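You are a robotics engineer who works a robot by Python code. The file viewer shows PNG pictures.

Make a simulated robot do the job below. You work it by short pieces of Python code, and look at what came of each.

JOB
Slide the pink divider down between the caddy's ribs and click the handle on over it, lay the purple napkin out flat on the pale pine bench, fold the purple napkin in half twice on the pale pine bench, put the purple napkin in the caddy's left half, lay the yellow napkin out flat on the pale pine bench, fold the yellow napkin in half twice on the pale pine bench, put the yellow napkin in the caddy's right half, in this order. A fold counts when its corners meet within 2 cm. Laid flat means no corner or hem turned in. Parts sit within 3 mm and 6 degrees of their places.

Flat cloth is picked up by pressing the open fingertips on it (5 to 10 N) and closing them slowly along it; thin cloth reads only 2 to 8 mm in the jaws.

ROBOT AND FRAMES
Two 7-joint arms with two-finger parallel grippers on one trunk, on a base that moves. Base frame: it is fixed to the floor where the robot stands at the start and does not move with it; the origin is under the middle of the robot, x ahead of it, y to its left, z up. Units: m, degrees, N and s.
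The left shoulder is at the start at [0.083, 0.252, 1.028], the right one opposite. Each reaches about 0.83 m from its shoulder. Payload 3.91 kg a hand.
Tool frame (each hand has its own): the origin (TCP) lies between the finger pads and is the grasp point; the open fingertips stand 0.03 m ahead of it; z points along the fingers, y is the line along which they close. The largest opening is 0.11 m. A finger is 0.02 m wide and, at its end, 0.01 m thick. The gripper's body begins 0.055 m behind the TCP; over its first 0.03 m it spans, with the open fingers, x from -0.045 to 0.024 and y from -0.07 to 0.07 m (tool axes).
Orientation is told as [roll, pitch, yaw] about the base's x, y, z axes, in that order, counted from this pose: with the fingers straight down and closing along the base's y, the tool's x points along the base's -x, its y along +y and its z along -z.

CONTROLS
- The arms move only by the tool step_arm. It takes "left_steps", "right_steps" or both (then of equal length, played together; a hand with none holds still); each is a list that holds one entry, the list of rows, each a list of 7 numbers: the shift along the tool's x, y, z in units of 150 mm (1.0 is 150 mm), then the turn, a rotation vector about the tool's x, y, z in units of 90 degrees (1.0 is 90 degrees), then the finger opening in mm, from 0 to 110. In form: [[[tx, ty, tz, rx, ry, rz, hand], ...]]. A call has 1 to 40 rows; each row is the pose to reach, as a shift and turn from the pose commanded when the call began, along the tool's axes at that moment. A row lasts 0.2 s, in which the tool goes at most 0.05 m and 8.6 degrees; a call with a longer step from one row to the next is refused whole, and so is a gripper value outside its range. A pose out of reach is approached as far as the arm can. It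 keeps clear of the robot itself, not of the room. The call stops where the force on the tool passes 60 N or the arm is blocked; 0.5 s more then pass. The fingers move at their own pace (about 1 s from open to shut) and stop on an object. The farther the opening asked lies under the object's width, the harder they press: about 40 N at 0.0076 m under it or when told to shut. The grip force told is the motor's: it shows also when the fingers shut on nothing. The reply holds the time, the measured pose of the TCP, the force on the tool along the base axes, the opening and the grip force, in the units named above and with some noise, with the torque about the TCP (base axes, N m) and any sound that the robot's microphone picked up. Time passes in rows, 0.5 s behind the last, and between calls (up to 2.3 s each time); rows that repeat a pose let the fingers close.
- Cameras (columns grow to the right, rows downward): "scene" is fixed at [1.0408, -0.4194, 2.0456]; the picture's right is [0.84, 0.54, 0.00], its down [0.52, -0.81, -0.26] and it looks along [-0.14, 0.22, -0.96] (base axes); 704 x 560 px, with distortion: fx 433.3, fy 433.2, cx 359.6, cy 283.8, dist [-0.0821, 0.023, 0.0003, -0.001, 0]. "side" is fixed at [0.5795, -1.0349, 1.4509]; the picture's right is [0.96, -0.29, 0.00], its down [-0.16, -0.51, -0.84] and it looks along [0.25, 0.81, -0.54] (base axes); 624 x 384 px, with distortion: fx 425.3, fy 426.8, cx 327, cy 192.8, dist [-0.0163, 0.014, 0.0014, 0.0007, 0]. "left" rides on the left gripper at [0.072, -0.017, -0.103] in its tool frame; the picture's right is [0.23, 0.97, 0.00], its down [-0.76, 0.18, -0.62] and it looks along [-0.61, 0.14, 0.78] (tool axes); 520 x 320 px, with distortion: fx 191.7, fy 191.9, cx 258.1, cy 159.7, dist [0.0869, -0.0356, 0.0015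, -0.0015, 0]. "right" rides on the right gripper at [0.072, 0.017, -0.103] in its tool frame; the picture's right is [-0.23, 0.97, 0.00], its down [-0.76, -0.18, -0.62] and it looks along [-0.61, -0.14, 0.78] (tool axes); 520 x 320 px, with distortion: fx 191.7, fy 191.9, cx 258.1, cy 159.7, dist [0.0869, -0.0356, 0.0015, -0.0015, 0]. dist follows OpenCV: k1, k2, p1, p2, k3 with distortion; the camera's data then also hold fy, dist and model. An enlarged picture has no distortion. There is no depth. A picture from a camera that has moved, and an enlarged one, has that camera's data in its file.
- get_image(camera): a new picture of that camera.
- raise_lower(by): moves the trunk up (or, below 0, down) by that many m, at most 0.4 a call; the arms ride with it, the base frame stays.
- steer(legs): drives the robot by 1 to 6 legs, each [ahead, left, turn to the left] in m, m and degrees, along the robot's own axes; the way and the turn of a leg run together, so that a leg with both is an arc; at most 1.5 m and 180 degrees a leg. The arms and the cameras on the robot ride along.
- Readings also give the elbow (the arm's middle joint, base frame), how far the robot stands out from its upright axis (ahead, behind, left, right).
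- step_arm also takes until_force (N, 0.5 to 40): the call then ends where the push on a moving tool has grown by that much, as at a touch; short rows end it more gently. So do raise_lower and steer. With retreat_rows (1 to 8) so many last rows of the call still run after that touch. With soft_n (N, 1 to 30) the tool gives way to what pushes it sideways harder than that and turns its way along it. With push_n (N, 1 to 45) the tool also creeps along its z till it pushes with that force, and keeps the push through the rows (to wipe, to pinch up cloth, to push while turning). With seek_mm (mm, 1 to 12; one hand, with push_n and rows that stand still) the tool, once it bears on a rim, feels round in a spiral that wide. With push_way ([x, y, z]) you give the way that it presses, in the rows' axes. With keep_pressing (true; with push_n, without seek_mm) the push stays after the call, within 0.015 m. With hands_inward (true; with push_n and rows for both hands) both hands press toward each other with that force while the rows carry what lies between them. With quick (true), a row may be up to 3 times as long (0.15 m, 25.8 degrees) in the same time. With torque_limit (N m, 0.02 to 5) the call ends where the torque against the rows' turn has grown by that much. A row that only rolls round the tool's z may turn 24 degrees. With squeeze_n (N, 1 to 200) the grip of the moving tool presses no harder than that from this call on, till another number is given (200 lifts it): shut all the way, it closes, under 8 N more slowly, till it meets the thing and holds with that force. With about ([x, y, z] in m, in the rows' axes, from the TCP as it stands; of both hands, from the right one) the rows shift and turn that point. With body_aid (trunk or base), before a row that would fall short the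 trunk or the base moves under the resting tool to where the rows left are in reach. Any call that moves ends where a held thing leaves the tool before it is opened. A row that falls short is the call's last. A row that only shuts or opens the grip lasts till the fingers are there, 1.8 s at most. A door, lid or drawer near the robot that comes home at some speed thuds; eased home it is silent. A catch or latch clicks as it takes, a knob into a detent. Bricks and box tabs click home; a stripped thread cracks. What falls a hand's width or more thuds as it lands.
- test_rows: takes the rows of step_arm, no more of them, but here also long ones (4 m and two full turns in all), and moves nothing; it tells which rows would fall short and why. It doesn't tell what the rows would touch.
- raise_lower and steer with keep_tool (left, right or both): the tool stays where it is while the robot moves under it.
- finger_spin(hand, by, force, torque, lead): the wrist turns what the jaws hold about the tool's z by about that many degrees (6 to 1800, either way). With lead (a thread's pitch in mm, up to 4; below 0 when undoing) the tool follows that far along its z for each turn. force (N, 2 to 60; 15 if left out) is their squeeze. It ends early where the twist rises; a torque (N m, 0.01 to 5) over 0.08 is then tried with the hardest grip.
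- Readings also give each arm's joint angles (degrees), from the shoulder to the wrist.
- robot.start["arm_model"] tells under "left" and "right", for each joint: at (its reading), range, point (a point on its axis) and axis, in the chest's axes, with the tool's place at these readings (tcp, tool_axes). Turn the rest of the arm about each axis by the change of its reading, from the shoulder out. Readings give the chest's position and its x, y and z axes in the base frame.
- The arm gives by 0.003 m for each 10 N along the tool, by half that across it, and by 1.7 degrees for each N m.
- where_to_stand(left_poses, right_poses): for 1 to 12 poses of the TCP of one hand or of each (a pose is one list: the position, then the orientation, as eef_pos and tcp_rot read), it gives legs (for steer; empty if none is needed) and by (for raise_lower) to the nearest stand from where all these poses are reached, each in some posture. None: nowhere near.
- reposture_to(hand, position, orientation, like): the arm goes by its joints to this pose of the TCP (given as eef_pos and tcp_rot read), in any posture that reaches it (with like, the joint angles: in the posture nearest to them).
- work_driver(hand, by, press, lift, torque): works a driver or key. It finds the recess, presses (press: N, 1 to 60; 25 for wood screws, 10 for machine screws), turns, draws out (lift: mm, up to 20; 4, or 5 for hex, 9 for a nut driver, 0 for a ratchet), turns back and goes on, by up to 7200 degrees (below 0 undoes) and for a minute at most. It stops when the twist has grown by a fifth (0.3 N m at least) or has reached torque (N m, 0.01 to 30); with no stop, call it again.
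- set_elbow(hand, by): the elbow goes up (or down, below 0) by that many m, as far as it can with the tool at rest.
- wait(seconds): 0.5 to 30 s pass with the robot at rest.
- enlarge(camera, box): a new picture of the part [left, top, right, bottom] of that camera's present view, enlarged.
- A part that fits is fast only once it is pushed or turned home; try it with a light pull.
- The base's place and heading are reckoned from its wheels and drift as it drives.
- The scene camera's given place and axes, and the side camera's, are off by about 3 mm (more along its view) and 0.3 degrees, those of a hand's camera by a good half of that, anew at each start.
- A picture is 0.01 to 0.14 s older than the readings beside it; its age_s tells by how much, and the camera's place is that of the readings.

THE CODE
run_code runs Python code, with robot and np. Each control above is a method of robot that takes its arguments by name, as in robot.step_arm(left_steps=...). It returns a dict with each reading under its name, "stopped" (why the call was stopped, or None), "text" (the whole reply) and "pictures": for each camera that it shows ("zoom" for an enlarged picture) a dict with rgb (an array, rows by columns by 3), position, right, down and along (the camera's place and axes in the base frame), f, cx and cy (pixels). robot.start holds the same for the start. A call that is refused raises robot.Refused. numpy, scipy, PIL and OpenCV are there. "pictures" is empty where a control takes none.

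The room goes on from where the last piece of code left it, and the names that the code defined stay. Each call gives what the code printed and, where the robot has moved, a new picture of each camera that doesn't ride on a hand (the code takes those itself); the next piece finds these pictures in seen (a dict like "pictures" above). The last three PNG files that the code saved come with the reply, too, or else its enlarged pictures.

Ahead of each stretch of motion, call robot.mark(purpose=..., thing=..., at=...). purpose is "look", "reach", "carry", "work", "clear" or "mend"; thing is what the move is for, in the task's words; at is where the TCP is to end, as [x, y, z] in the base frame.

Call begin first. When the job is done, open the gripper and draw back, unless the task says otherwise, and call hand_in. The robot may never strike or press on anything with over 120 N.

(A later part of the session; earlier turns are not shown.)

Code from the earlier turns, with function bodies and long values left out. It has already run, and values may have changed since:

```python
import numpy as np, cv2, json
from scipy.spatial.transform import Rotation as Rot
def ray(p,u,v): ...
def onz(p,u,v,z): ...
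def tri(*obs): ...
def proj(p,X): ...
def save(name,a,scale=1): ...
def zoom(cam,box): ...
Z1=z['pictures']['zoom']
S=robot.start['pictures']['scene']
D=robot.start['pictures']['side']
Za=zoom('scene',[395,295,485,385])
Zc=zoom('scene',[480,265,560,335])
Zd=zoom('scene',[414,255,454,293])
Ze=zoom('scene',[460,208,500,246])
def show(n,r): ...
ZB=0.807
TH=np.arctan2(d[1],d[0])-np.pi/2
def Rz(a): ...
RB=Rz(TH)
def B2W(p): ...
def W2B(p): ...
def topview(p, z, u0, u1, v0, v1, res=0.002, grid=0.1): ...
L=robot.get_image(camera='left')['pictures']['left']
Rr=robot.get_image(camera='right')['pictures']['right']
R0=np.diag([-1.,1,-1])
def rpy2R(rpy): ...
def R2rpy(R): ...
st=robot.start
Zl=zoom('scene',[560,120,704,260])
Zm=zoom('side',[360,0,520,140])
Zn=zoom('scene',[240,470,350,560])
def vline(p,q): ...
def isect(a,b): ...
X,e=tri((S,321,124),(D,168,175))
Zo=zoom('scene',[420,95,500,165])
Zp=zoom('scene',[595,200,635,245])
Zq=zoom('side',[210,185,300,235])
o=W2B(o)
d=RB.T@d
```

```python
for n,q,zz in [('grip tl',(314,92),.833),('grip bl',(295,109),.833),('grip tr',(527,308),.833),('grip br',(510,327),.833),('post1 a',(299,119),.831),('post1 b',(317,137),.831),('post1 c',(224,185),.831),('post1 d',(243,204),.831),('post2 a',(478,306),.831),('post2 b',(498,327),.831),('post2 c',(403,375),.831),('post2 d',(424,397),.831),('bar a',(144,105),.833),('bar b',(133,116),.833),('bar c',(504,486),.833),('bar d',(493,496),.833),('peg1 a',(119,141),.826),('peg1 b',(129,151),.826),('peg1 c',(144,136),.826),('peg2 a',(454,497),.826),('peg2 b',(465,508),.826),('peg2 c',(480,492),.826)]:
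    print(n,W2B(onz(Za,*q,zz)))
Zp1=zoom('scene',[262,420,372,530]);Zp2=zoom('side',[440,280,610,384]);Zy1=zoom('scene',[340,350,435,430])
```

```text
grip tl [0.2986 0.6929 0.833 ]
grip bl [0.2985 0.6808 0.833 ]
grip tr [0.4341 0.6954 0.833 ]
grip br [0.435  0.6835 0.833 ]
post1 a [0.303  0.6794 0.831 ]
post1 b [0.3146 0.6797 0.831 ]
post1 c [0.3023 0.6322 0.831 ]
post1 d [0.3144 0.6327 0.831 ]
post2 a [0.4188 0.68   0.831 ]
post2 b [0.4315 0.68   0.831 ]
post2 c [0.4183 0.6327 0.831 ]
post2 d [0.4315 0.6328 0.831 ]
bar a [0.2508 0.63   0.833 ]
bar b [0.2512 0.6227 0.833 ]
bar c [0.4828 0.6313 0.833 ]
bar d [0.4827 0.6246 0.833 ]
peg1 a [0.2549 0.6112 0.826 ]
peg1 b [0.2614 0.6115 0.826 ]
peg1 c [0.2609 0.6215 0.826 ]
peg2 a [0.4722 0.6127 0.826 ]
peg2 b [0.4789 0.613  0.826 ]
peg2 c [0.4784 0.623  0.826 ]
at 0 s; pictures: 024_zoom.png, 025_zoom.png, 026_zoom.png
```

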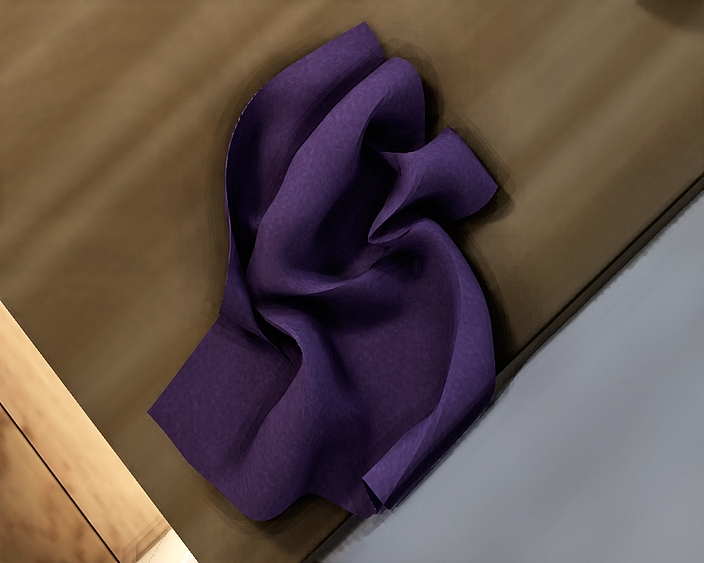

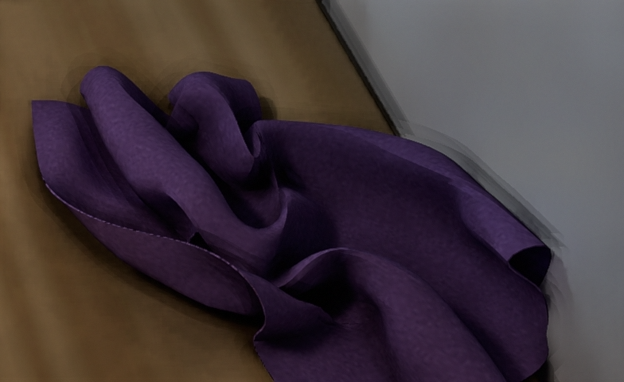

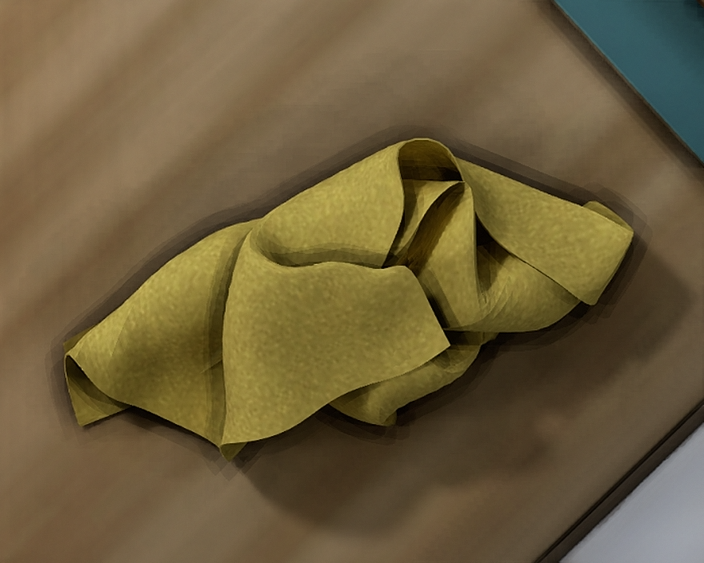

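```python
Zb1=zoom('side',[383,172,423,202]);Zb2=zoom('side',[438,170,478,200]);Zr=zoom('side',[0,150,200,384])
```

```text
at 0 s; pictures: 027_zoom.png, 028_zoom.png, 029_zoom.png
```

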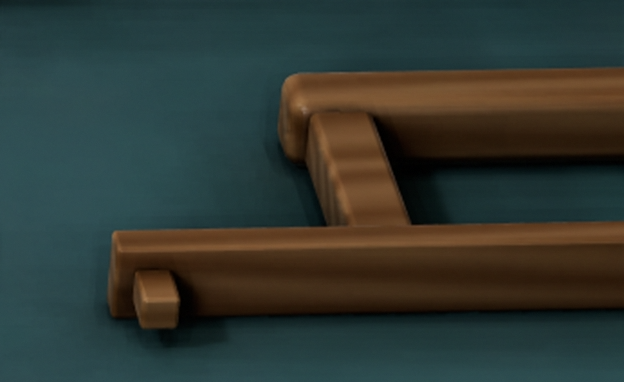

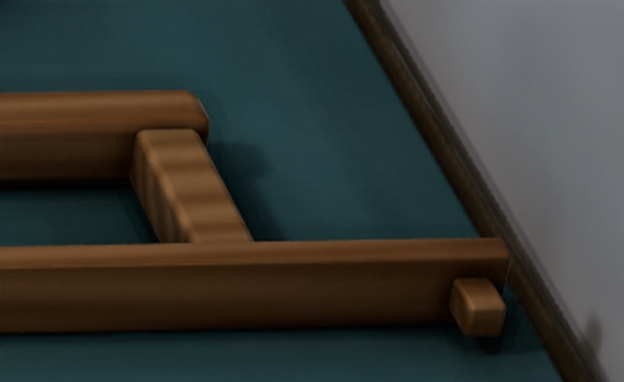

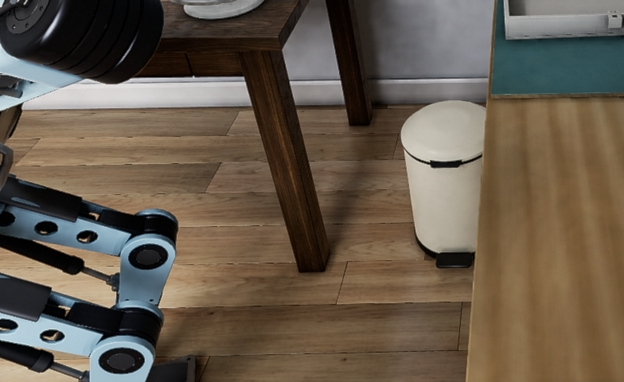

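```python
from scipy.optimize import least_squares
AM=robot.start['arm_model']
def fk(hand,q,full=False):
    m=AM[hand];R=np.eye(3);t=np.zeros(3);pts=[]
    for i in range(7):
        p=np.array(m['point'][i]);a=np.array(m['axis'][i]);a=a/np.linalg.norm(a)
        pts.append(R@p+t)
        Ri=Rot.from_rotvec(a*np.radians(q[i]-m['at'][i])).as_matrix()
        t=R@(p-Ri@p)+t;R=R@Ri
    P=R@np.array(m['tcp'])+t;T=R@np.array(m['tool_axes']).T
    return (P,T,pts) if full else (P,T)
def chest_of(r): return np.array(r['chest position']),np.array(r['chest axes']).T
cp,cR=chest_of(st)
for h in ('left','right'):
    P,T,pts=fk(h,st[h+'_joint angles'],True);print(cp+cR@P,R2rpy(cR@T),cp+cR@pts[3],st[h+'_elbow'])
def chestB(ub,vb,dz=0,yaw=0):
    Rh=Rz(np.radians(yaw))
    return np.array([ub,vb,0])+Rh@np.array([0.0625,0,1.038+dz]),Rh@cR
def ik(hand,P,T,ch,q0,w=0.002):
    c,Rc=ch;Pc=Rc.T@(np.array(P)-c);Tc=Rc.T@T
    rg=np.array(AM[hand]['range']);q0=np.clip(q0,rg[:,0]+.01,rg[:,1]-.01)
    def f(q):
        p,t=fk(hand,q);return np.r_[(p-Pc)*10,Rot.from_matrix(t@Tc.T).as_rotvec()*2,w*np.radians(q-q0)]
    s=least_squares(f,q0,bounds=(rg[:,0],rg[:,1]));r=f(s.x)
    return s.x,np.linalg.norm(r[:3])/10,np.degrees(np.linalg.norm(r[3:6])/2),c+Rc@fk(hand,s.x,True)[2][3]
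def frame(zd,xd):
    zd=np.array(zd,float);zd/=np.linalg.norm(zd);xd=np.array(xd,float);xd-=zd*(xd@zd);xd/=np.linalg.norm(xd)
    return np.stack([xd,np.cross(zd,xd),zd],1)
def down(yaw): return Rz(np.radians(yaw))@R0
ch=chestB(-0.2,0.58)
q=np.array(st['left_joint angles'])
def seq(hand,ch,q,L_):
    for n,P,T in L_:
        q,e,a,el=ik(hand,P,T,ch,q);print('%-12s'%n,np.round(q),'err %.3f %.1f'%(e,a),'elbow',np.round(el,3))
    return q
al=np.radians(40)
for yw in (90,-90):
  seq('left',ch,q,[('mid',[0.35,0.85,1.0],down(yw/2)),('div',[0.453,0.893,0.868],down(yw)),('caddy',[0.217,0.864,0.875],down(yw+2.7))])
q2=seq('left',ch,q,[('mid',[0.35,0.85,1.0],down(45)),('caddy',[0.217,0.864,0.875],down(92.7))])
print('option P')
seq('left',ch,q2,[('post',[0.308,0.665,0.838],frame([0,-np.sin(al),-np.cos(al)],[0,-1,0])),('set',[0.2,0.92,0.905],frame([np.cos(al),0,-np.sin(al)],[-1,0,0]))])
print('option H')
seq('left',ch,q2,[('bar',[0.366,0.688,0.843],down(0)),('set',[0.2,0.864,0.925],frame([1,0,0],[0,1,0]))])
```

```text
[0.473  0.2101 1.0916] [-0.0492  0.0517  0.0189] [0.3305 0.4446 1.1401] [0.3325, 0.444, 1.1406]
[ 0.3395 -0.1316  1.1131] [-0.0564 -0.0501  0.0189] [ 0.3505 -0.4024  1.1557] [0.3504, -0.4018, 1.1578]
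mid          [140.  44. -85.  89. -79. 106. -88.] err 0.000 0.0 elbow [0.127 1.043 1.099]
div          [128.  36. -91.  63. -88.  92. -63.] err 0.000 0.0 elbow [0.165 1.004 1.045]
caddy        [131.  65. -90. 127. -84.  93. -25.] err 0.000 0.0 elbow [0.046 1.121 1.046]
mid          [ 128.   43.  -67.   91.  -87.  115. -172.] err 0.008 3.3 elbow [0.141 1.038 1.056]
div          [ 160.   34. -147.  105. -110.   44. -172.] err 0.058 38.7 elbow [0.126 1.002 1.174]
caddy        [ 170.   48. -139.  140.  -94.   66. -172.] err 0.041 19.3 elbow [0.061 1.066 1.181]
mid          [140.  44. -85.  89. -79. 106. -88.] err 0.000 0.0 elbow [0.127 1.043 1.099]
caddy        [131.  65. -90. 127. -84.  93. -25.] err 0.000 0.0 elbow [0.046 1.121 1.047]
option P
post         [112.  44. -81. 106. -77.  58. -35.] err 0.000 0.0 elbow [0.134 1.042 0.976]
set          [ 170.   97. -129.  144. -117.   66. -129.] err 0.037 8.7 elbow [-0.119  1.165  1.002]
option H
bar          [ 126.   25.  -92.   86.  -88.   89. -118.] err 0.000 0.0 elbow [0.194 0.944 1.036]
set          [ 153.   25. -147.  144. -164.  115. -125.] err 0.092 19.7 elbow [0.161 0.959 1.152]
at 0 s; pictures: none, as the robot has not moved
```

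```python
def margin(hand,q):
    rg=np.array(AM[hand]['range']);return float(np.min(np.minimum(q-rg[:,0],rg[:,1]-q)))
def swivel_solutions(hand,P,T,ch,n=14,seed=0):
    rng=np.random.default_rng(seed);rg=np.array(AM[hand]['range']);out=[]
    for i in range(n):
        q0=rng.uniform(rg[:,0]*.7+rg[:,1]*.3,rg[:,0]*.15+rg[:,1]*.85) if i else np.array([110,50,-80,100,-70,70,-90.])
        if i: q0[2]=rng.uniform(-120,-20);q0[4]=rng.uniform(-150,60);q0[6]=rng.uniform(-150,50)
        q,e,a,el=ik(hand,P,T,ch,q0)
        if e<0.001 and a<0.3: out.append((margin(hand,q),q,el))
    return sorted(out,key=lambda t:-t[0])
import time;t0=time.time()
for ub,vb,yw in [(-0.2,0.58,0),(-0.2,0.48,0),(-0.22,0.52,0),(-0.25,0.52,-12)]:
    ch=chestB(ub,vb,0,yw);print('stand',ub,vb,yw)
    for n,P,T in [('div',[0.453,0.893,0.868],down(90)),('set',[0.2,0.92,0.905],frame([np.cos(al),0,-np.sin(al)],[-1,0,0]))]:
        s=swivel_solutions('left',P,T,ch,8)
        for m,q,el in s[:3]: print('  ',n,round(m),np.round(q),np.round(el,3))
print(time.time()-t0)
```

```text
stand -0.2 0.58 0
   div 27 [ 133.   36. -101.   63.  -81.   88.  -64.] [0.164 1.002 1.063]
   div 23 [128.  36. -92.  63. -87.  92. -63.] [0.165 1.004 1.047]
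   div 20 [ 145.   31. -127.   63.  -62.   77.  -68.] [0.163 0.983 1.115]
stand -0.2 0.48 0
   div 25 [131.  42. -97.  54. -84.  90. -77.] [0.147 0.93  1.053]
   div 23 [ 142.   38. -124.   54.  -65.   81.  -80.] [0.148 0.918 1.096]
   div 23 [128.  42. -92.  54. -88.  92. -77.] [0.147 0.931 1.045]
   set 0 [ 114.  114.  -82.  144. -122.   45. -134.] [-0.225  1.049  1.05 ]
   set 0 [  91.  116.  -66.  144. -127.   36. -125.] [-0.218  1.042  1.104]
   set 0 [  88.  117.  -64.  144. -128.   35. -123.] [-0.216  1.04   1.114]
stand -0.22 0.52 0
   div 25 [130.  35. -97.  49. -84.  90. -76.] [0.148 0.938 1.052]
   div 23 [128.  35. -93.  49. -87.  92. -76.] [0.148 0.939 1.047]
   div 21 [125.  35. -86.  49. -93.  94. -76.] [0.149 0.939 1.035]
stand -0.25 0.52 -12
   div 23 [130.  53. -95.  57. -87.  92. -74.] [0.149 0.947 1.047]
   div 22 [128.  53. -90.  57. -90.  93. -74.] [0.15  0.947 1.04 ]
   div 18 [122.  53. -79.  57. -96.  97. -75.] [0.151 0.945 1.024]
25.935838222503662
at 0 s; pictures: none, as the robot has not moved
```

```python
al=np.radians(43)
def Tpost(al): return frame([0,-np.sin(al),-np.cos(al)],[0,-1,0])
def Tset(al): return frame([np.cos(al),0,-np.sin(al)],[-1,0,0])
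for ub,vb,yw in [(-0.19,0.42,0),(-0.18,0.36,0),(-0.16,0.33,0),(-0.16,0.36,15),(-0.22,0.38,-10)]:
    ch=chestB(ub,vb,0,yw);print('stand',ub,vb,yw)
    q=seq('left',ch,np.array(st['left_joint angles']),[('mid',[0.35,0.85,1.0],down(45)),('div',[0.453,0.893,0.868],down(90)),('caddy',[0.217,0.864,0.875],down(92.7)),('post',[0.308,0.662,0.838],Tpost(al)),('up',[0.28,0.8,0.95],down(45))])
    for q0 in (q,np.array([90,100,-50,130,-120,50,-120.]),np.array([30,60,-30,120,-120,30,-120.])):
        seq('left',ch,q0,[('set',[0.203,0.92,0.905],Tset(al))])
```

```text
stand -0.19 0.42 0
mid          [ 140.   59.  -85.   83.  -84.  110. -110.] err 0.000 0.0 elbow [0.076 0.943 1.083]
div          [127.  45. -89.  49. -90.  93. -86.] err 0.000 0.0 elbow [0.145 0.886 1.04 ]
caddy        [129.  86. -88. 118. -87.  96. -55.] err 0.000 0.0 elbow [-0.057  1.002  1.032]
post         [111.  65. -82. 105. -60.  63. -61.] err 0.000 0.0 elbow [0.051 0.962 0.993]
up           [133.  68. -81. 108. -81. 105. -94.] err 0.000 0.0 elbow [0.037 0.97  1.054]
set          [ 135.  118.  -95.  135. -106.   52. -158.] err 0.000 0.0 elbow [-0.237  0.98   1.001]
set          [  88.  122.  -66.  135. -107.   28. -147.] err 0.000 0.0 elbow [-0.226  0.969  1.128]
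set          [   7.   51.   56.  135. -112.   82. -170.] err 0.000 0.0 elbow [-0.182  0.947  0.851]
stand -0.18 0.36 0
mid          [ 141.   64.  -85.   78.  -87.  111. -120.] err 0.000 0.0 elbow [0.066 0.897 1.08 ]
div          [127.  46. -89.  40. -91.  93. -96.] err 0.000 0.0 elbow [0.151 0.831 1.04 ]
caddy        [129.  91. -88. 112. -88.  96. -66.] err 0.000 0.0 elbow [-0.079  0.945  1.03 ]
post         [113.  72. -85. 102. -55.  66. -70.] err 0.000 0.0 elbow [0.028 0.919 1.004]
up           [ 133.   75.  -81.  105.  -83.  107. -104.] err 0.000 0.0 elbow [0.013 0.925 1.049]
set          [ 103.  122.  -77.  125.  -90.   33. -172.] err 0.001 0.4 elbow [-0.24   0.91   1.087]
set          [ 103.  122.  -77.  125.  -90.   33. -172.] err 0.001 0.4 elbow [-0.24   0.91   1.088]
set          [ -66.   59.   97.  125.  -93.   39. -172.] err 0.001 0.4 elbow [-0.243  0.913  1.056]
stand -0.16 0.33 0
mid          [ 141.   68.  -85.   79.  -87.  112. -123.] err 0.000 0.0 elbow [0.065 0.879 1.075]
div          [127.  50. -89.  42. -91.  94. -98.] err 0.000 0.0 elbow [0.154 0.819 1.039]
caddy        [128.  96. -87. 111. -88.  97. -72.] err 0.000 0.0 elbow [-0.085  0.916  1.028]
post         [114.  77. -87. 103. -52.  68. -74.] err 0.000 0.0 elbow [0.021 0.9   1.011]
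up           [ 133.   80.  -80.  105.  -83.  107. -108.] err 0.000 0.0 elbow [0.005 0.904 1.045]
set          [  98.  126.  -77.  124.  -90.   28. -172.] err 0.007 4.2 elbow [-0.231  0.87   1.107]
set          [  98.  126.  -77.  124.  -90.   28. -172.] err 0.007 4.2 elbow [-0.231  0.87   1.107]
set          [ -66.   56.   96.  124.  -94.   38. -172.] err 0.007 4.3 elbow [-0.239  0.875  1.059]
stand -0.16 0.36 15
mid          [ 140.   40.  -87.   65.  -85.  106. -124.] err 0.000 0.0 elbow [0.056 0.877 1.1  ]
div          [ 126.   14.  -82.   11.  -98.   91. -109.] err 0.009 2.5 elbow [0.156 0.76  1.043]
caddy        [123.  68. -82. 105. -89.  97. -65.] err 0.000 0.0 elbow [-0.077  0.95   1.028]
post         [106.  48. -73.  92. -63.  75. -67.] err 0.000 0.0 elbow [0.021 0.904 0.96 ]
up           [ 129.   52.  -78.   95.  -85.  106. -106.] err 0.000 0.0 elbow [0.008 0.918 1.054]
set          [ 124.   97.  -89.  122. -100.   45. -166.] err 0.000 0.0 elbow [-0.244  0.944  1.027]
set          [  87.   98.  -55.  122.  -98.   40. -164.] err 0.000 0.0 elbow [-0.243  0.943  1.055]
set          [  55.  106.  -29.  122.  -94.   29. -162.] err 0.000 0.0 elbow [-0.235  0.936  1.109]
stand -0.22 0.38 -10
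mid          [ 142.   73.  -85.   79.  -89.  113. -119.] err 0.000 0.0 elbow [0.071 0.9   1.068]
div          [127.  57. -88.  42. -92.  94. -95.] err 0.000 0.0 elbow [0.15  0.838 1.038]
caddy        [128. 102. -87. 113. -88.  97. -66.] err 0.000 0.0 elbow [-0.077  0.948  1.026]
post         [116.  82. -89. 103. -52.  64. -71.] err 0.000 0.0 elbow [0.031 0.922 1.016]
up           [ 133.   85.  -79.  105.  -84.  108. -103.] err 0.000 0.0 elbow [0.017 0.928 1.041]
set          [ 108.  132.  -83.  126.  -90.   33. -172.] err 0.000 0.2 elbow [-0.24   0.911  1.087]
set          [ 108.  132.  -83.  126.  -90.   33. -172.] err 0.000 0.2 elbow [-0.24   0.911  1.088]
set          [ -66.   49.   95.  126.  -92.   37. -172.] err 0.000 0.3 elbow [-0.243  0.913  1.065]
at 0 s; pictures: none, as the robot has not moved
```

```python
for ub,vb,yw in [(-0.28,0.25,0),(-0.30,0.32,0),(-0.32,0.42,0),(-0.34,0.52,0)]:
    ch=chestB(ub,vb,0,yw);print('stand',ub,vb,yw)
    q=seq('left',ch,np.array(st['left_joint angles']),[('caddy',[0.217,0.864,0.97],down(92.7)),('post',[0.308,0.662,0.838],Tpost(al)),('up',[0.28,0.8,0.95],down(45)),('set',[0.203,0.92,0.905],Tset(al))])
    seq('left',ch,np.array([90,80,-60,100,-100,50,-140.]),[('set',[0.203,0.92,0.905],Tset(al))])
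for q_,z_ in [((45,395),0.0),((45,395),0.9),((0,320),0.9)]: print(W2B(onz(S,*q_,z_)))
```

```text
stand -0.28 0.25 0
caddy        [140.  71. -87.  66. -92. 108. -93.] err 0.000 0.0 elbow [-0.071  0.807  1.065]
post         [112.  57. -78.  59. -54.  88. -91.] err 0.000 0.0 elbow [0.001 0.766 0.989]
up           [ 135.   61.  -87.   63.  -91.  104. -133.] err 0.000 0.0 elbow [-0.019  0.779  1.065]
set          [  79.  105.  -56.   99.  -90.   31. -172.] err 0.012 8.5 elbow [-0.234  0.829  1.084]
set          [  79.  105.  -56.   99.  -90.   31. -172.] err 0.012 8.5 elbow [-0.234  0.829  1.084]
stand -0.3 0.32 0
caddy        [139.  69. -87.  75. -89. 108. -80.] err 0.000 0.0 elbow [-0.077  0.871  1.066]
post         [111.  52. -76.  64. -56.  83. -82.] err 0.000 0.0 elbow [0.001 0.818 0.983]
up           [ 134.   57.  -86.   69.  -89.  104. -123.] err 0.000 0.0 elbow [-0.018  0.834  1.065]
set          [  83.  102.  -55.  103.  -90.   36. -172.] err 0.002 1.3 elbow [-0.243  0.903  1.069]
set          [  83.  102.  -55.  103.  -90.   36. -172.] err 0.002 1.3 elbow [-0.243  0.903  1.069]
stand -0.32 0.42 0
caddy        [138.  62. -87.  85. -85. 106. -64.] err 0.000 0.0 elbow [-0.065  0.953  1.072]
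post         [111.  44. -75.  68. -61.  76. -72.] err 0.000 0.0 elbow [0.013 0.882 0.974]
up           [ 134.   49.  -85.   74.  -87.  103. -109.] err 0.000 0.0 elbow [-0.003  0.902  1.069]
set          [ 128.   94.  -93.  115. -111.   49. -150.] err 0.000 0.0 elbow [-0.232  1.006  1.026]
set          [  92.   94.  -58.  115. -110.   46. -149.] err 0.000 0.0 elbow [-0.232  1.006  1.04 ]
stand -0.34 0.52 0
caddy        [138.  52. -87.  87. -82. 104. -51.] err 0.000 0.0 elbow [-0.04   1.016  1.083]
post         [111.  32. -74.  65. -66.  72. -64.] err 0.000 0.0 elbow [0.03  0.925 0.967]
up           [ 134.   37.  -86.   72.  -85.  101. -100.] err 0.000 0.0 elbow [0.018 0.95  1.077]
set          [ 127.   83.  -91.  123. -124.   57. -129.] err 0.000 0.0 elbow [-0.188  1.098  1.029]
set          [  95.   81.  -57.  123. -124.   61. -132.] err 0.000 0.0 elbow [-0.187  1.097  1.004]
[-0.6552 -0.7471  0.    ]
[-0.2147 -0.2582  0.9   ]
[-0.4799 -0.2526  0.9   ]
at 0 s; pictures: none, as the robot has not moved
```

```python
LAST=dict(robot.start)
def upd(r):
    global LAST
    LAST={**LAST,**{k:v for k,v in r.items() if k!='pictures'}};return r
def base_B():
    x,y,h=LAST['robot x, y, heading'];p=W2B([x,y,0]);return p[0],p[1],h-np.degrees(TH)
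def leg_to(ub,vb,yaw=0):
    u,v,h=base_B();d=Rz(-np.radians(h))@np.array([ub-u,vb-v,0]);th=np.radians(yaw-h)
    if abs(th)<1e-6: a=d[:2]
    else:
        V=np.array([[np.sin(th),-(1-np.cos(th))],[1-np.cos(th),np.sin(th)]])/th;a=np.linalg.solve(V,d[:2])
    return [float(a[0]),float(a[1]),float(np.degrees(th))]
def pose(h,r=None):
    r=r or LAST
    return W2B(r[h+'_eef_pos']),RB.T@rpy2R(r[h+'_tcp_rot'])
def status(r=None,hands=('left','right')):
    r=r or LAST
    for h in hands:
        P,T=pose(h,r);print(h,P,np.round(R2rpy(T),1),'F',np.round(RB.T@np.array(r[h+'_force']),1),'M',np.round(RB.T@np.array(r[h+'_moment']),2),'open',r[h+'_opening'],'grip',r[h+'_finger_force'],'q',np.round(r[h+'_joint angles']),'elb',np.round(W2B(r[h+'_elbow']),2))
    print('stopped',r['stopped'],'base',np.round(base_B(),3),'chest',np.round(W2B(r['chest position']),3),'t',r['clock'])
lg=leg_to(-0.2,0.52);print(lg)
robot.mark(purpose='reach',thing='pink divider',at=[float(x) for x in B2W([0.453,0.893,0.869])])
r=upd(robot.steer(legs=[lg]));print(r['text']);status()
```

```text
[0.5683830834727028, -0.042504446405627484, -15.837022510781052]
clock: 3.6
left_eef_pos: [1.0749, -0.0509, 1.0926]
left_tcp_rot: [0.0, 0.1, -16.1]
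left_force: [-0.1, 0.5, -0.1]
left_moment: [0.02, 0.02, 0.01]
left_opening: 0.1099
left_finger_force: 0.1
left_joint angles: [147.2, 40.1, -76.0, 97.2, -66.9, 115.2, -115.5]
left_elbow: [1.0002, 0.215, 1.1429]
right_eef_pos: [0.8515, -0.3409, 1.1143]
right_tcp_rot: [0.0, -0.1, -16.2]
right_force: [0.6, 0.7, -0.4]
right_moment: [0.0, 0.0, 0.03]
right_opening: 0.11
right_finger_force: 0.0
right_joint angles: [147.1, 31.4, -61.3, 114.7, -51.9, 115.2, -82.7]
right_elbow: [0.7869, -0.6026, 1.1568]
trunk travel left (down, up): [-0.288, 0.226]
robot x, y, heading: [0.563, -0.1199, -16.2]
stands out: [0.524, 0.317, 0.518, 0.477]
chest position: [0.6248, -0.1377, 1.0388]
chest axes: [[0.7938, -0.2301, -0.5629], [0.2784, 0.9605, 0.0], [0.5407, -0.1567, 0.8265]]
left [0.2782 0.728  1.0926] [-0.   0.1 -0.3] F [-0.2  0.5 -0.1] M [0.01 0.02 0.01] open 0.1099 grip 0.1 q [ 147.   40.  -76.   97.  -67.  115. -116.] elb [0.13 0.96 1.14]
right [0.1425 0.3881 1.1143] [ 0.  -0.1 -0.4] F [ 0.4  0.8 -0.4] M [0.   0.   0.03] open 0.11 grip 0.0 q [147.  31. -61. 115. -52. 115. -83.] elb [0.15 0.12 1.16]
stopped None base [-0.195  0.522 -0.363] chest [-0.131  0.522  1.039] t 3.6
at 4 s; pictures: scene, side
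```

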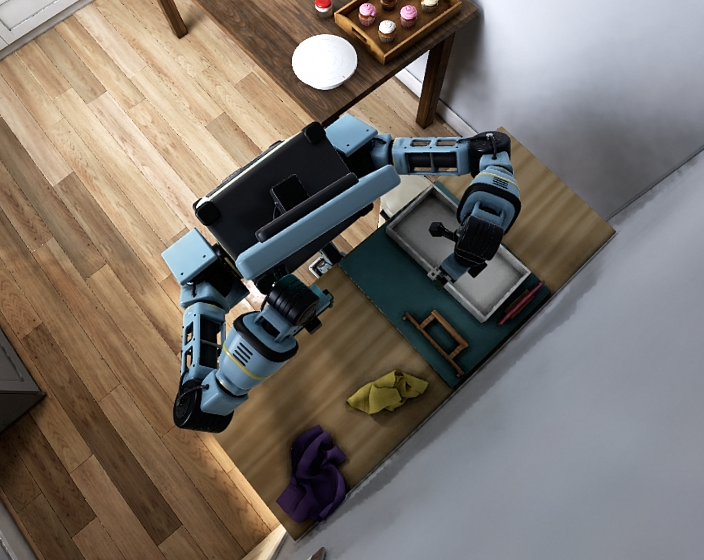

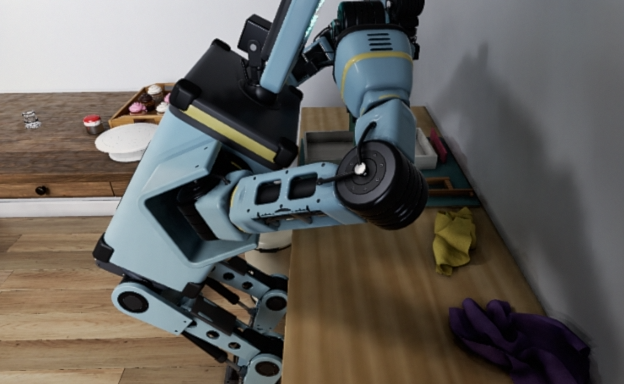

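```python
def img(cam): return robot.get_image(camera=cam)['pictures'][cam]
L1=img('left');R1=img('right')
def overlay(p,ptsB,scale=1,col=(255,0,0),off=(0,0,0)):
    a=cv2.resize(p['rgb'],None,fx=scale,fy=scale,interpolation=cv2.INTER_CUBIC) if scale!=1 else p['rgb'].copy()
    for P in ptsB:
        u,v=proj(p,B2W(np.array(P)+off))[0];cv2.drawMarker(a,(int(round((u+.5)*scale-.5)),int(round((v+.5)*scale-.5))),col,cv2.MARKER_CROSS,9,1)
    return a
sockN=W2B(onz(Zd,335.5,284.5,.86));sockF=W2B(onz(Ze,392.5,252.5,.86))
cad=[W2B(onz(Z1,*q,.86)) for q in [(113,194),(391,446),(519,318),(244,73)]]
print(sockN,sockF,cad)
save('a.png',overlay(L1,[sockN,sockF]+cad,2));save('b.png',overlay(R1,[sockN,sockF]+cad+[[0,0,ZB],[0,0.585,ZB]],2))
```

```text
[0.2221 0.7552 0.86  ] [0.2117 0.9737 0.86  ] [array([0.0264, 0.7516, 0.86  ]), array([0.4147, 0.7765, 0.86  ]), array([0.4092, 0.9736, 0.86  ]), array([0.0166, 0.9566, 0.86  ])]
at 4 s; pictures: a.png, b.png
```

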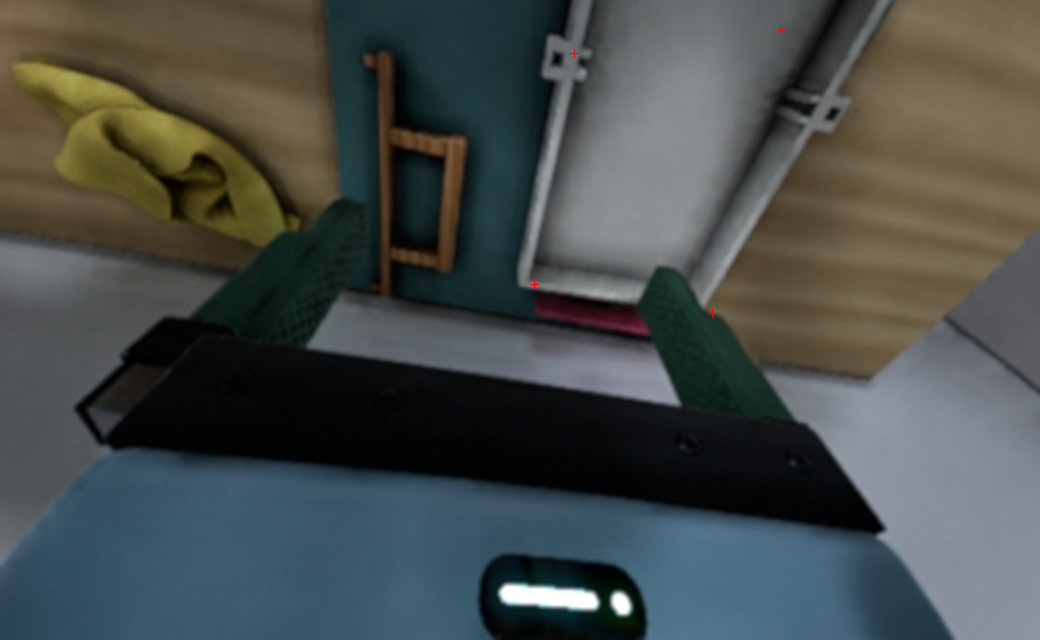

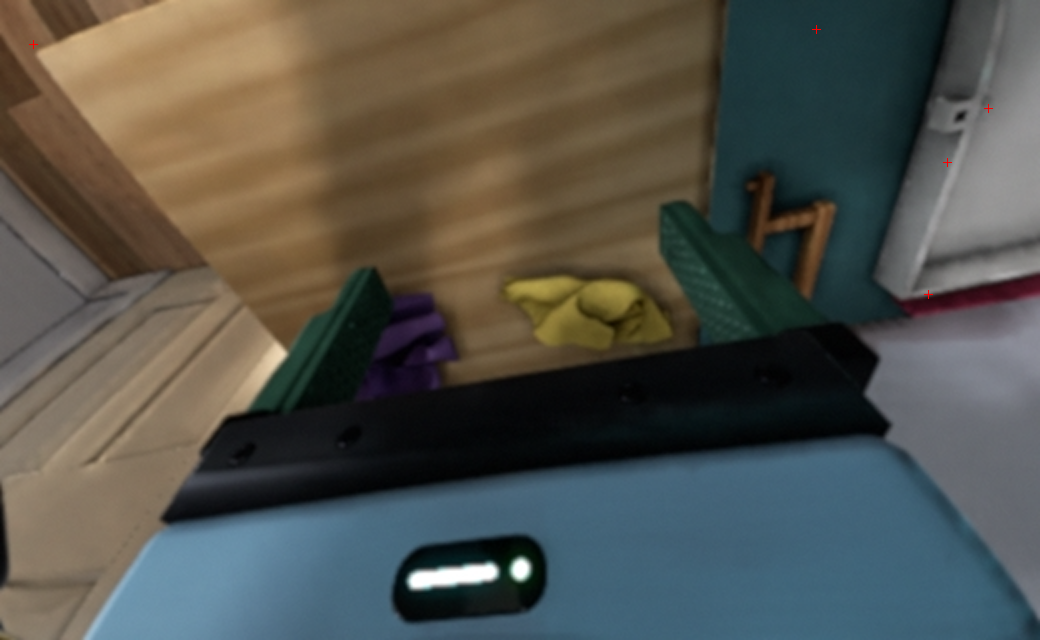

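```python
LA=zoom('left',[255,0,325,56]);LB=zoom('left',[375,28,445,84]);LC=zoom('left',[165,10,295,160])
```

```text
at 4 s; pictures: 034_zoom.png, 035_zoom.png, 036_zoom.png
```

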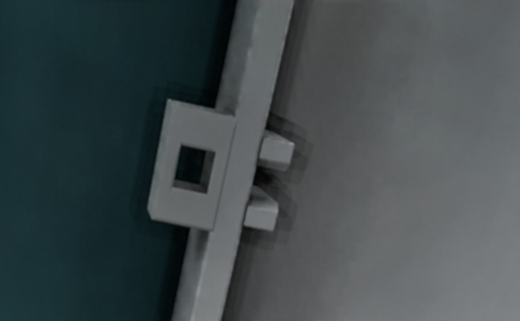

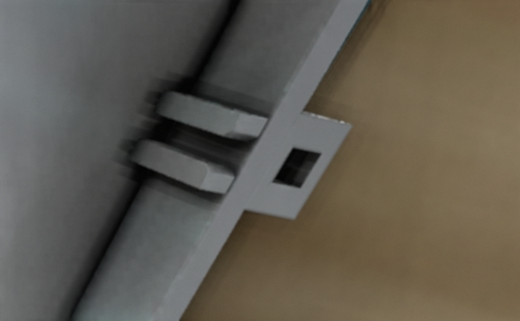

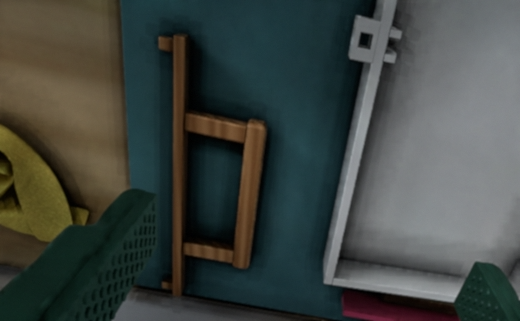

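```python
cNR=W2B(onz(Zc,82,431,.86));print(cNR)
def fit_off(obs,x0=(0,0,0,0),fixz=None):
    # true bench point -> odometry bench frame
    def tf(x,P): 
        c=np.array([0.25,0.8,0]);return c+Rz(x[3])@(np.array(P)-c)+np.array([x[0],x[1],x[2] if fixz is None else fixz])
    def f(x):
        out=[]
        for p,q,P in obs:
            o,d=ray(p,*q);X=B2W(tf(x,P))-o;out+=list((X-d*(X@d))*1000)
        return np.array(out+[x[2]*1e-3])
    s=least_squares(f,x0);print('off',s.x[:3],'yaw',np.degrees(s.x[3]),'res',np.round(np.linalg.norm(s.fun[:-1].reshape(-1,3),axis=1),1))
    return s.x
obs=[(LA,(193.5,168.5),sockN),(LB,(297,167.5),sockF),(LC,(323,284),cNR),(LC,(182,35),[0.2508,0.6265,.833]),(LC,(257,121),[0.2985,0.687,.833]),(LC,(241,267),[0.4346,0.6895,.833])]
X1=fit_off(obs)
print(W2B(onz(LA,193.5,168.5,.86)),W2B(onz(LB,297,167.5,.86)))
# room corner from the left hand camera
LD=zoom('left',[420,130,520,215])
```

```text
[0.4172 0.7785 0.86  ]
off [ 0.0067 -0.0091 -0.006 ] yaw -0.2778184317707469 res [0.  2.  6.  1.6 2.8 3. ]
[0.2282 0.7455 0.86  ] [0.2172 0.9597 0.86  ]
at 4 s; pictures: 037_zoom.png
```

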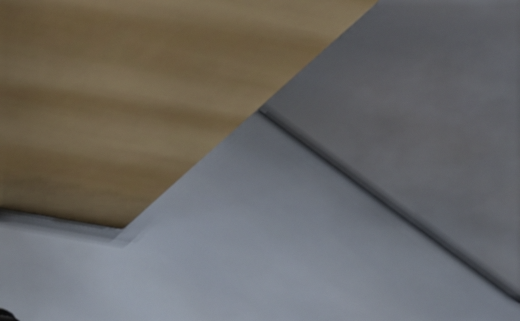

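```python
from scipy.spatial.transform import Slerp
from scipy.ndimage import gaussian_filter1d
CMD={}
def cur(h):
    if h in CMD: return CMD[h]
    P,T=pose(h);return P,T,float(np.clip(LAST[h+'_opening']*1000,0,110))
def sync(h,op=None):
    P,T=pose(h);CMD[h]=(P,T,cur(h)[2] if op is None else op)
def plan(paths,v=0.04,w=7.0,blend=0.6,hold=0,nmin=2,ease=True):
    """paths: {hand:[(P,T,open),...]} with equally many waypoints; gives {hand:[(P,T,open)] per row}"""
    W={h:[cur(h)] for h in paths}
    for h,L_ in paths.items():
        for P,T,o in L_:
            p0,t0,o0=W[h][-1];W[h].append((p0 if P is None else np.array(P,float),t0 if T is None else T,o0 if o is None else o))
    n=len(next(iter(W.values())))
    vs=np.broadcast_to(v,n-1)
    dur=np.array([max(0.3,*[max(np.linalg.norm(W[h][i+1][0]-W[h][i][0])/vs[i],np.degrees(Rot.from_matrix(W[h][i+1][1]@W[h][i][1].T).magnitude())/w) for h in W]) for i in range(n-1)])
    kt=np.r_[0,np.cumsum(dur)];tot=kt[-1]
    ramp=min(2.0,tot) if ease else 0.0
    N=max(nmin,int(np.ceil(tot+ramp)))
    tt=np.linspace(0,N,401);sp=np.minimum(1,np.minimum(tt,N-tt)/max(ramp,1e-6)+1e-9);s=np.r_[0,np.cumsum((sp[1:]+sp[:-1])/2)];s=s/s[-1]*tot
    sr=np.interp(np.arange(1,N+1),tt,s);out={}
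    M=600;g=np.linspace(0,tot,M)
    for h in W:
        Pg=np.stack([np.interp(g,kt,[x[0][k] for x in W[h]]) for k in range(3)],1)
        Q=Slerp(kt,Rot.from_matrix(np.array([x[1] for x in W[h]])))(g).as_quat()
        for i in range(1,M):
            if Q[i]@Q[i-1]<0: Q[i]=-Q[i]
        A=np.c_[Pg,Q]
        if blend and n>2:
            sg=blend/tot*M;k=min(M-1,int(4*sg)+1)
            E=np.r_[2*A[0]-A[k:0:-1],A,2*A[-1]-A[-2:-k-2:-1]];A=gaussian_filter1d(E,sg,axis=0,mode='nearest')[k:k+M]
        Ar=np.stack([np.interp(sr,g,A[:,k]) for k in range(7)],1)
        os_=[W[h][min(n-1,max(1,int(np.searchsorted(kt,t-1e-9))))][2] for t in sr]
        out[h]=[(a[:3],Rot.from_quat(a[3:]).as_matrix(),o) for a,o in zip(Ar,os_)]
        out[h][-1]=W[h][-1];out[h]+=[W[h][-1]]*hold
    return out
def torows(h,L_):
    P0,T0,_=cur(h)
    return [[float(x) for x in np.r_[T0.T@(P-P0)/0.15,Rot.from_matrix(T0.T@T).as_rotvec()/(np.pi/2),o]] for P,T,o in L_]
def play(pl,quiet=False,**kw):
    N=len(next(iter(pl.values())));r=None
    for a in range(0,N,40):
        args={h+'_steps':[torows(h,L_[a:a+40])] for h,L_ in pl.items()}
        r=upd(robot.step_arm(**args,**kw))
        for h,L_ in pl.items():
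            CMD[h]=L_[a:a+40][-1]
            P,T=pose(h)
            if r['stopped'] or 'push_n' in kw or 'soft_n' in kw or np.linalg.norm(P-CMD[h][0])>0.012: sync(h)
        if r['stopped']: break
    if not quiet:
        status(hands=list(pl))
        ex=[l for l in r['text'].split('\n') if not l.startswith(('left_','right_','clock','chest','robot x','stands','trunk'))]
        if ex: print(ex)
    return r
def test(pl):
    args={h+'_steps':[torows(h,L_[:40])] for h,L_ in pl.items()}
    print(len(next(iter(pl.values()))),'rows:',robot.test_rows(**args)['text'])
def go(left=None,right=None,v=0.04,w=7.0,blend=0.6,hold=0,nmin=2,**kw):
    return play(plan({h:p for h,p in (('left',left),('right',right)) if p},v,w,blend,hold,nmin),**kw)
def mark(p,t,at): robot.mark(purpose=p,thing=t,at=[round(float(x),4) for x in B2W(at)])
pl=plan({'left':[([0.437,0.882,0.925],down(90),30)]});test(pl)
mark('reach','pink divider',[0.459,0.882,0.865])
r=play(pl)
L2=img('left');save('a.png',L2['rgb'],2)
```

```text
15 rows: every row is in reach
left [0.4361 0.8815 0.9254] [ 0.  -0.3 89.9] F [ 0.3 -0.4 -0.4] M [0.   0.   0.01] open 0.0299 grip 0.0 q [136.  43. -95.  67. -84.  96. -66.] elb [0.15 0.98 1.08]
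stopped None base [-0.195  0.522 -0.363] chest [-0.132  0.519  1.041] t 7.0
["left joints allow a turn about the tool's z of: [100.0, -240.0]"]
at 7 s; pictures: scene, side, a.png
```

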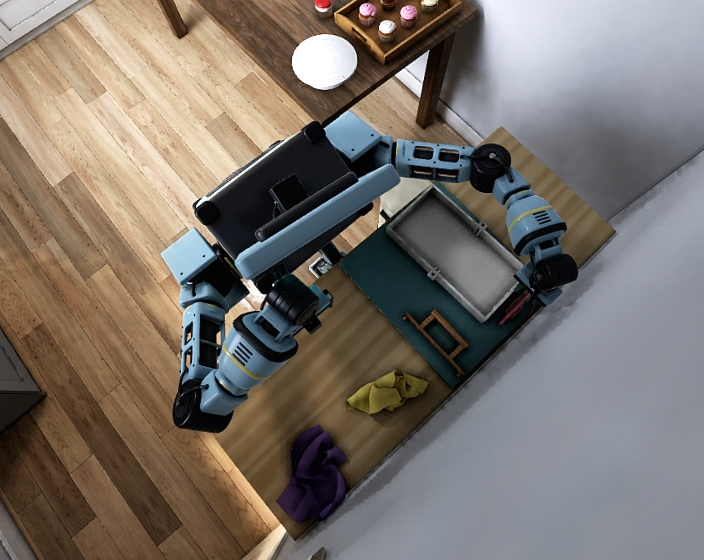

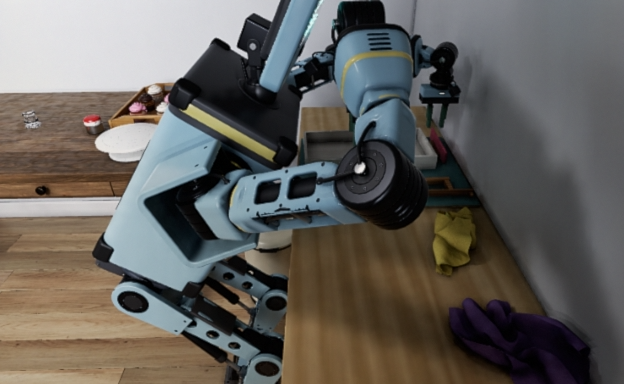

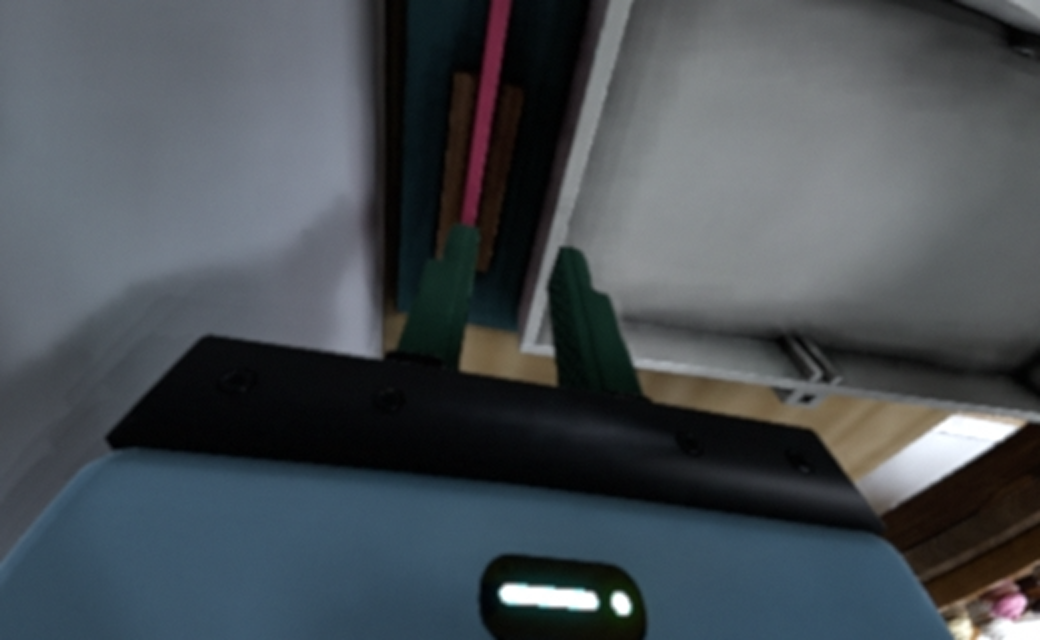

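```python
LE=zoom('left',[190,0,330,190]);LF=zoom('left',[370,150,440,210]);SE=zoom('side',[400,60,480,175])
def br(a,g=0.6): return (255*(a/255.)**g).astype(np.uint8)
save('a.png',br(LE['rgb']),2);save('b.png',br(LF['rgb']),1.5);save('c.png',br(SE['rgb']),2)
print(LE['rgb'].shape,SE['rgb'].shape)
```

```text
(321, 520, 3) (382, 624, 3)
at 7 s; pictures: a.png, b.png, c.png
```

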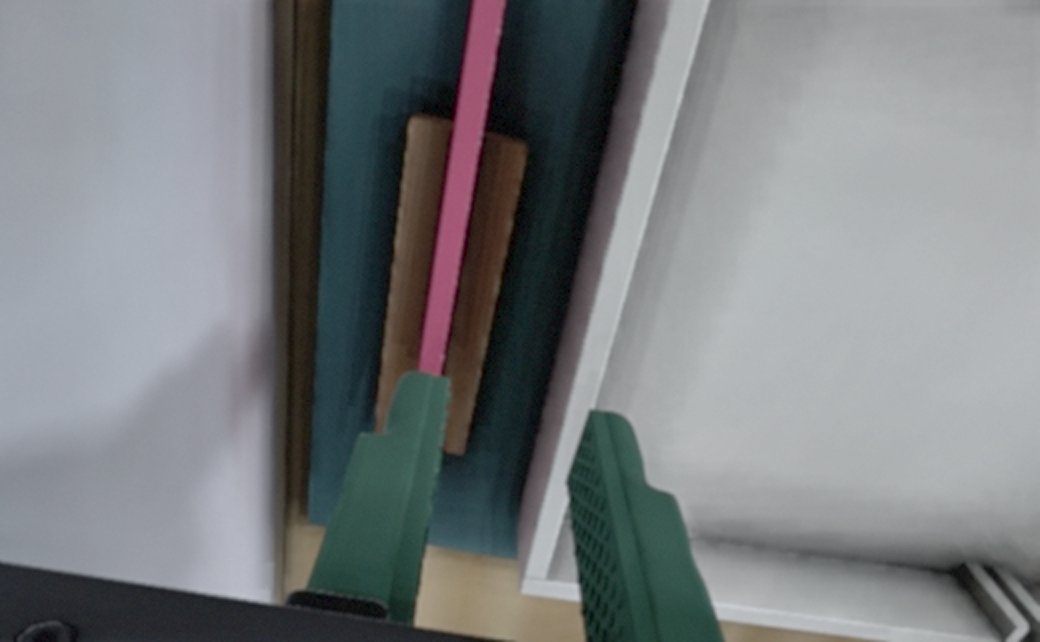

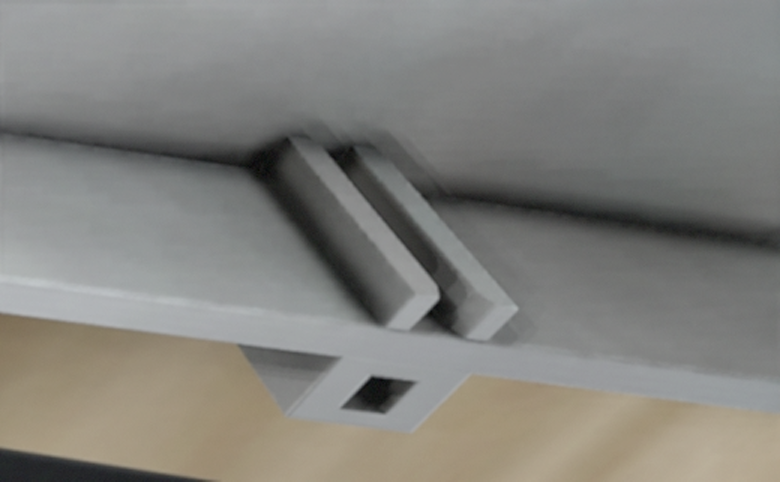

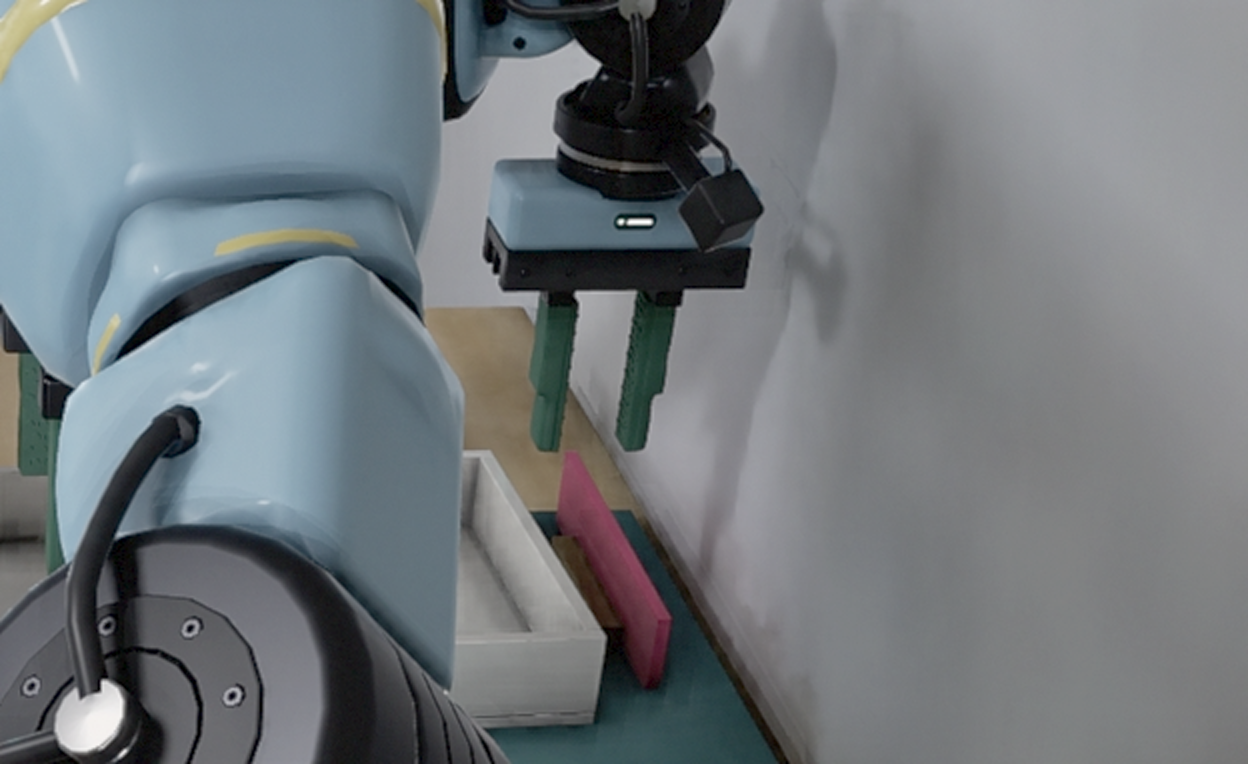

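```python
def px(q,s): return ((q[0]+.5)/s-.5,(q[1]+.5)/s-.5)
def tB(*o):
    X,e=tri(*o);return W2B(X),e
def onzB(p,q,z): return W2B(onz(p,q[0],q[1],z))
print('sockF',tB((LB,297,167.5),(LF,*px((379,394),1.5))))
print('sockF corner',tB((LB,296,219),(LF,*px((288,415),1.5))),tB((LB,351,125),(LF,*px((414,432),1.5))))
P,T=pose('left')
def toolray(p,q,h='left',PT=None):
    P,T=PT or pose(h);o,d=ray(p,*q);return T.T@(W2B(o)-P),T.T@(RB.T@d)
for q in [(449,378),(402,374),(589,411),(628,415),(568,483)]:
    o,d=toolray(LE,px(q,2));print('tip',q,o+d*(0.03-o[2])/d[2])
for z_ in (0.85,0.855):
    print('div',z_,[onzB(LE,px(q,2),z_) for q in [(473,1),(505,1),(420,368),(443,372)]])
    print('stand',[onzB(LE,px(q,2),z_-0.028) for q in [(410,116),(527,142),(463,454)]])
    print('caddy FR',onzB(LE,px((521,592),2),z_+.004),'mat',onzB(LE,px((309,523),2),z_-0.04),'bench edge',onzB(LE,px((276,10),2),z_-0.048),onzB(LE,px((286,560),2),z_-0.048))
print('true: caddy FR',W2B(onz(Zc,441,59,.86)),'mat',W2B(onz(Zc,603,212,.815)))
# side camera: fingertips and divider on the plane v = const
def onv(p,q,v):
    o,d=ray(p,*q);o=W2B(o);d=RB.T@d;return o+d*(v-o[1])/d[1]
print('side tips',onv(SE,px((556,450),2),0.883),onv(SE,px((624,450),2),0.883),'rail',onv(SE,px((503,289),2),0.869),onv(SE,px((745,288),2),0.869))
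print('side div',onv(SE,px((572,453),2),0.986),onv(SE,px((665,619),2),0.80))
o,d=ray(LD,260,110);o=W2B(o);d=RB.T@d;print('corner',o+d*(1.72-o[1])/d[1]);o,d=ray(LD,518,298);o=W2B(o);d=RB.T@d;print('corner',o+d*(1.72-o[1])/d[1], 'bench corner',onzB(LD,(126,229),0.802))
```

```text
sockF (array([0.2175, 0.9655, 0.8542]), [1.2, 1.2])
sockF corner (array([0.2288, 0.974 , 0.8543]), [0.9, 0.9]) (array([0.2054, 0.9723, 0.8544]), [1.3, 1.3])
tip (449, 378) [ 0.0079 -0.0158  0.03  ]
tip (402, 374) [ 0.0065 -0.0257  0.03  ]
tip (589, 411) [0.0072 0.0156 0.03  ]
tip (628, 415) [0.0083 0.0243 0.03  ]
tip (568, 483) [-0.0122  0.0164  0.03  ]
div 0.85 [array([0.461 , 0.8115, 0.85  ]), array([0.4545, 0.81  , 0.85  ]), array([0.4601, 0.8947, 0.85  ]), array([0.4536, 0.8944, 0.85  ])]
stand [array([0.4739, 0.8387, 0.822 ]), array([0.4426, 0.8375, 0.822 ]), array([0.4416, 0.9373, 0.822 ])]
caddy FR [0.4128 0.9693 0.854 ] mat [0.4966 0.9918 0.81  ] bench edge [0.5137 0.8258 0.802 ] [0.5073 1.022  0.802 ]
div 0.855 [array([0.4607, 0.8114, 0.855 ]), array([0.4544, 0.81  , 0.855 ]), array([0.4599, 0.8923, 0.855 ]), array([0.4536, 0.892 , 0.855 ])]
stand [array([0.4733, 0.838 , 0.827 ]), array([0.4428, 0.8368, 0.827 ]), array([0.4419, 0.9342, 0.827 ])]
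caddy FR [0.4139 0.9647 0.859 ] mat [0.4956 0.9876 0.815 ] bench edge [0.5124 0.8254 0.807 ] [0.5061 1.0172 0.807 ]
true: caddy FR [0.4086 0.9743 0.86  ] mat [0.491  0.9983 0.815 ]
side tips [0.4198 0.883  0.9017] [0.4524 0.883  0.9014] rail [0.3812 0.869  0.9874] [0.4921 0.869  0.9871]
side div [0.4575 0.986  0.8542] [0.4579 0.8    0.8538]
corner [0.5193 1.72   0.52  ]
corner [0.5166 1.72   0.7856] bench corner [0.5063 1.2999 0.802 ]
at 7 s; pictures: none, as the robot has not moved
```

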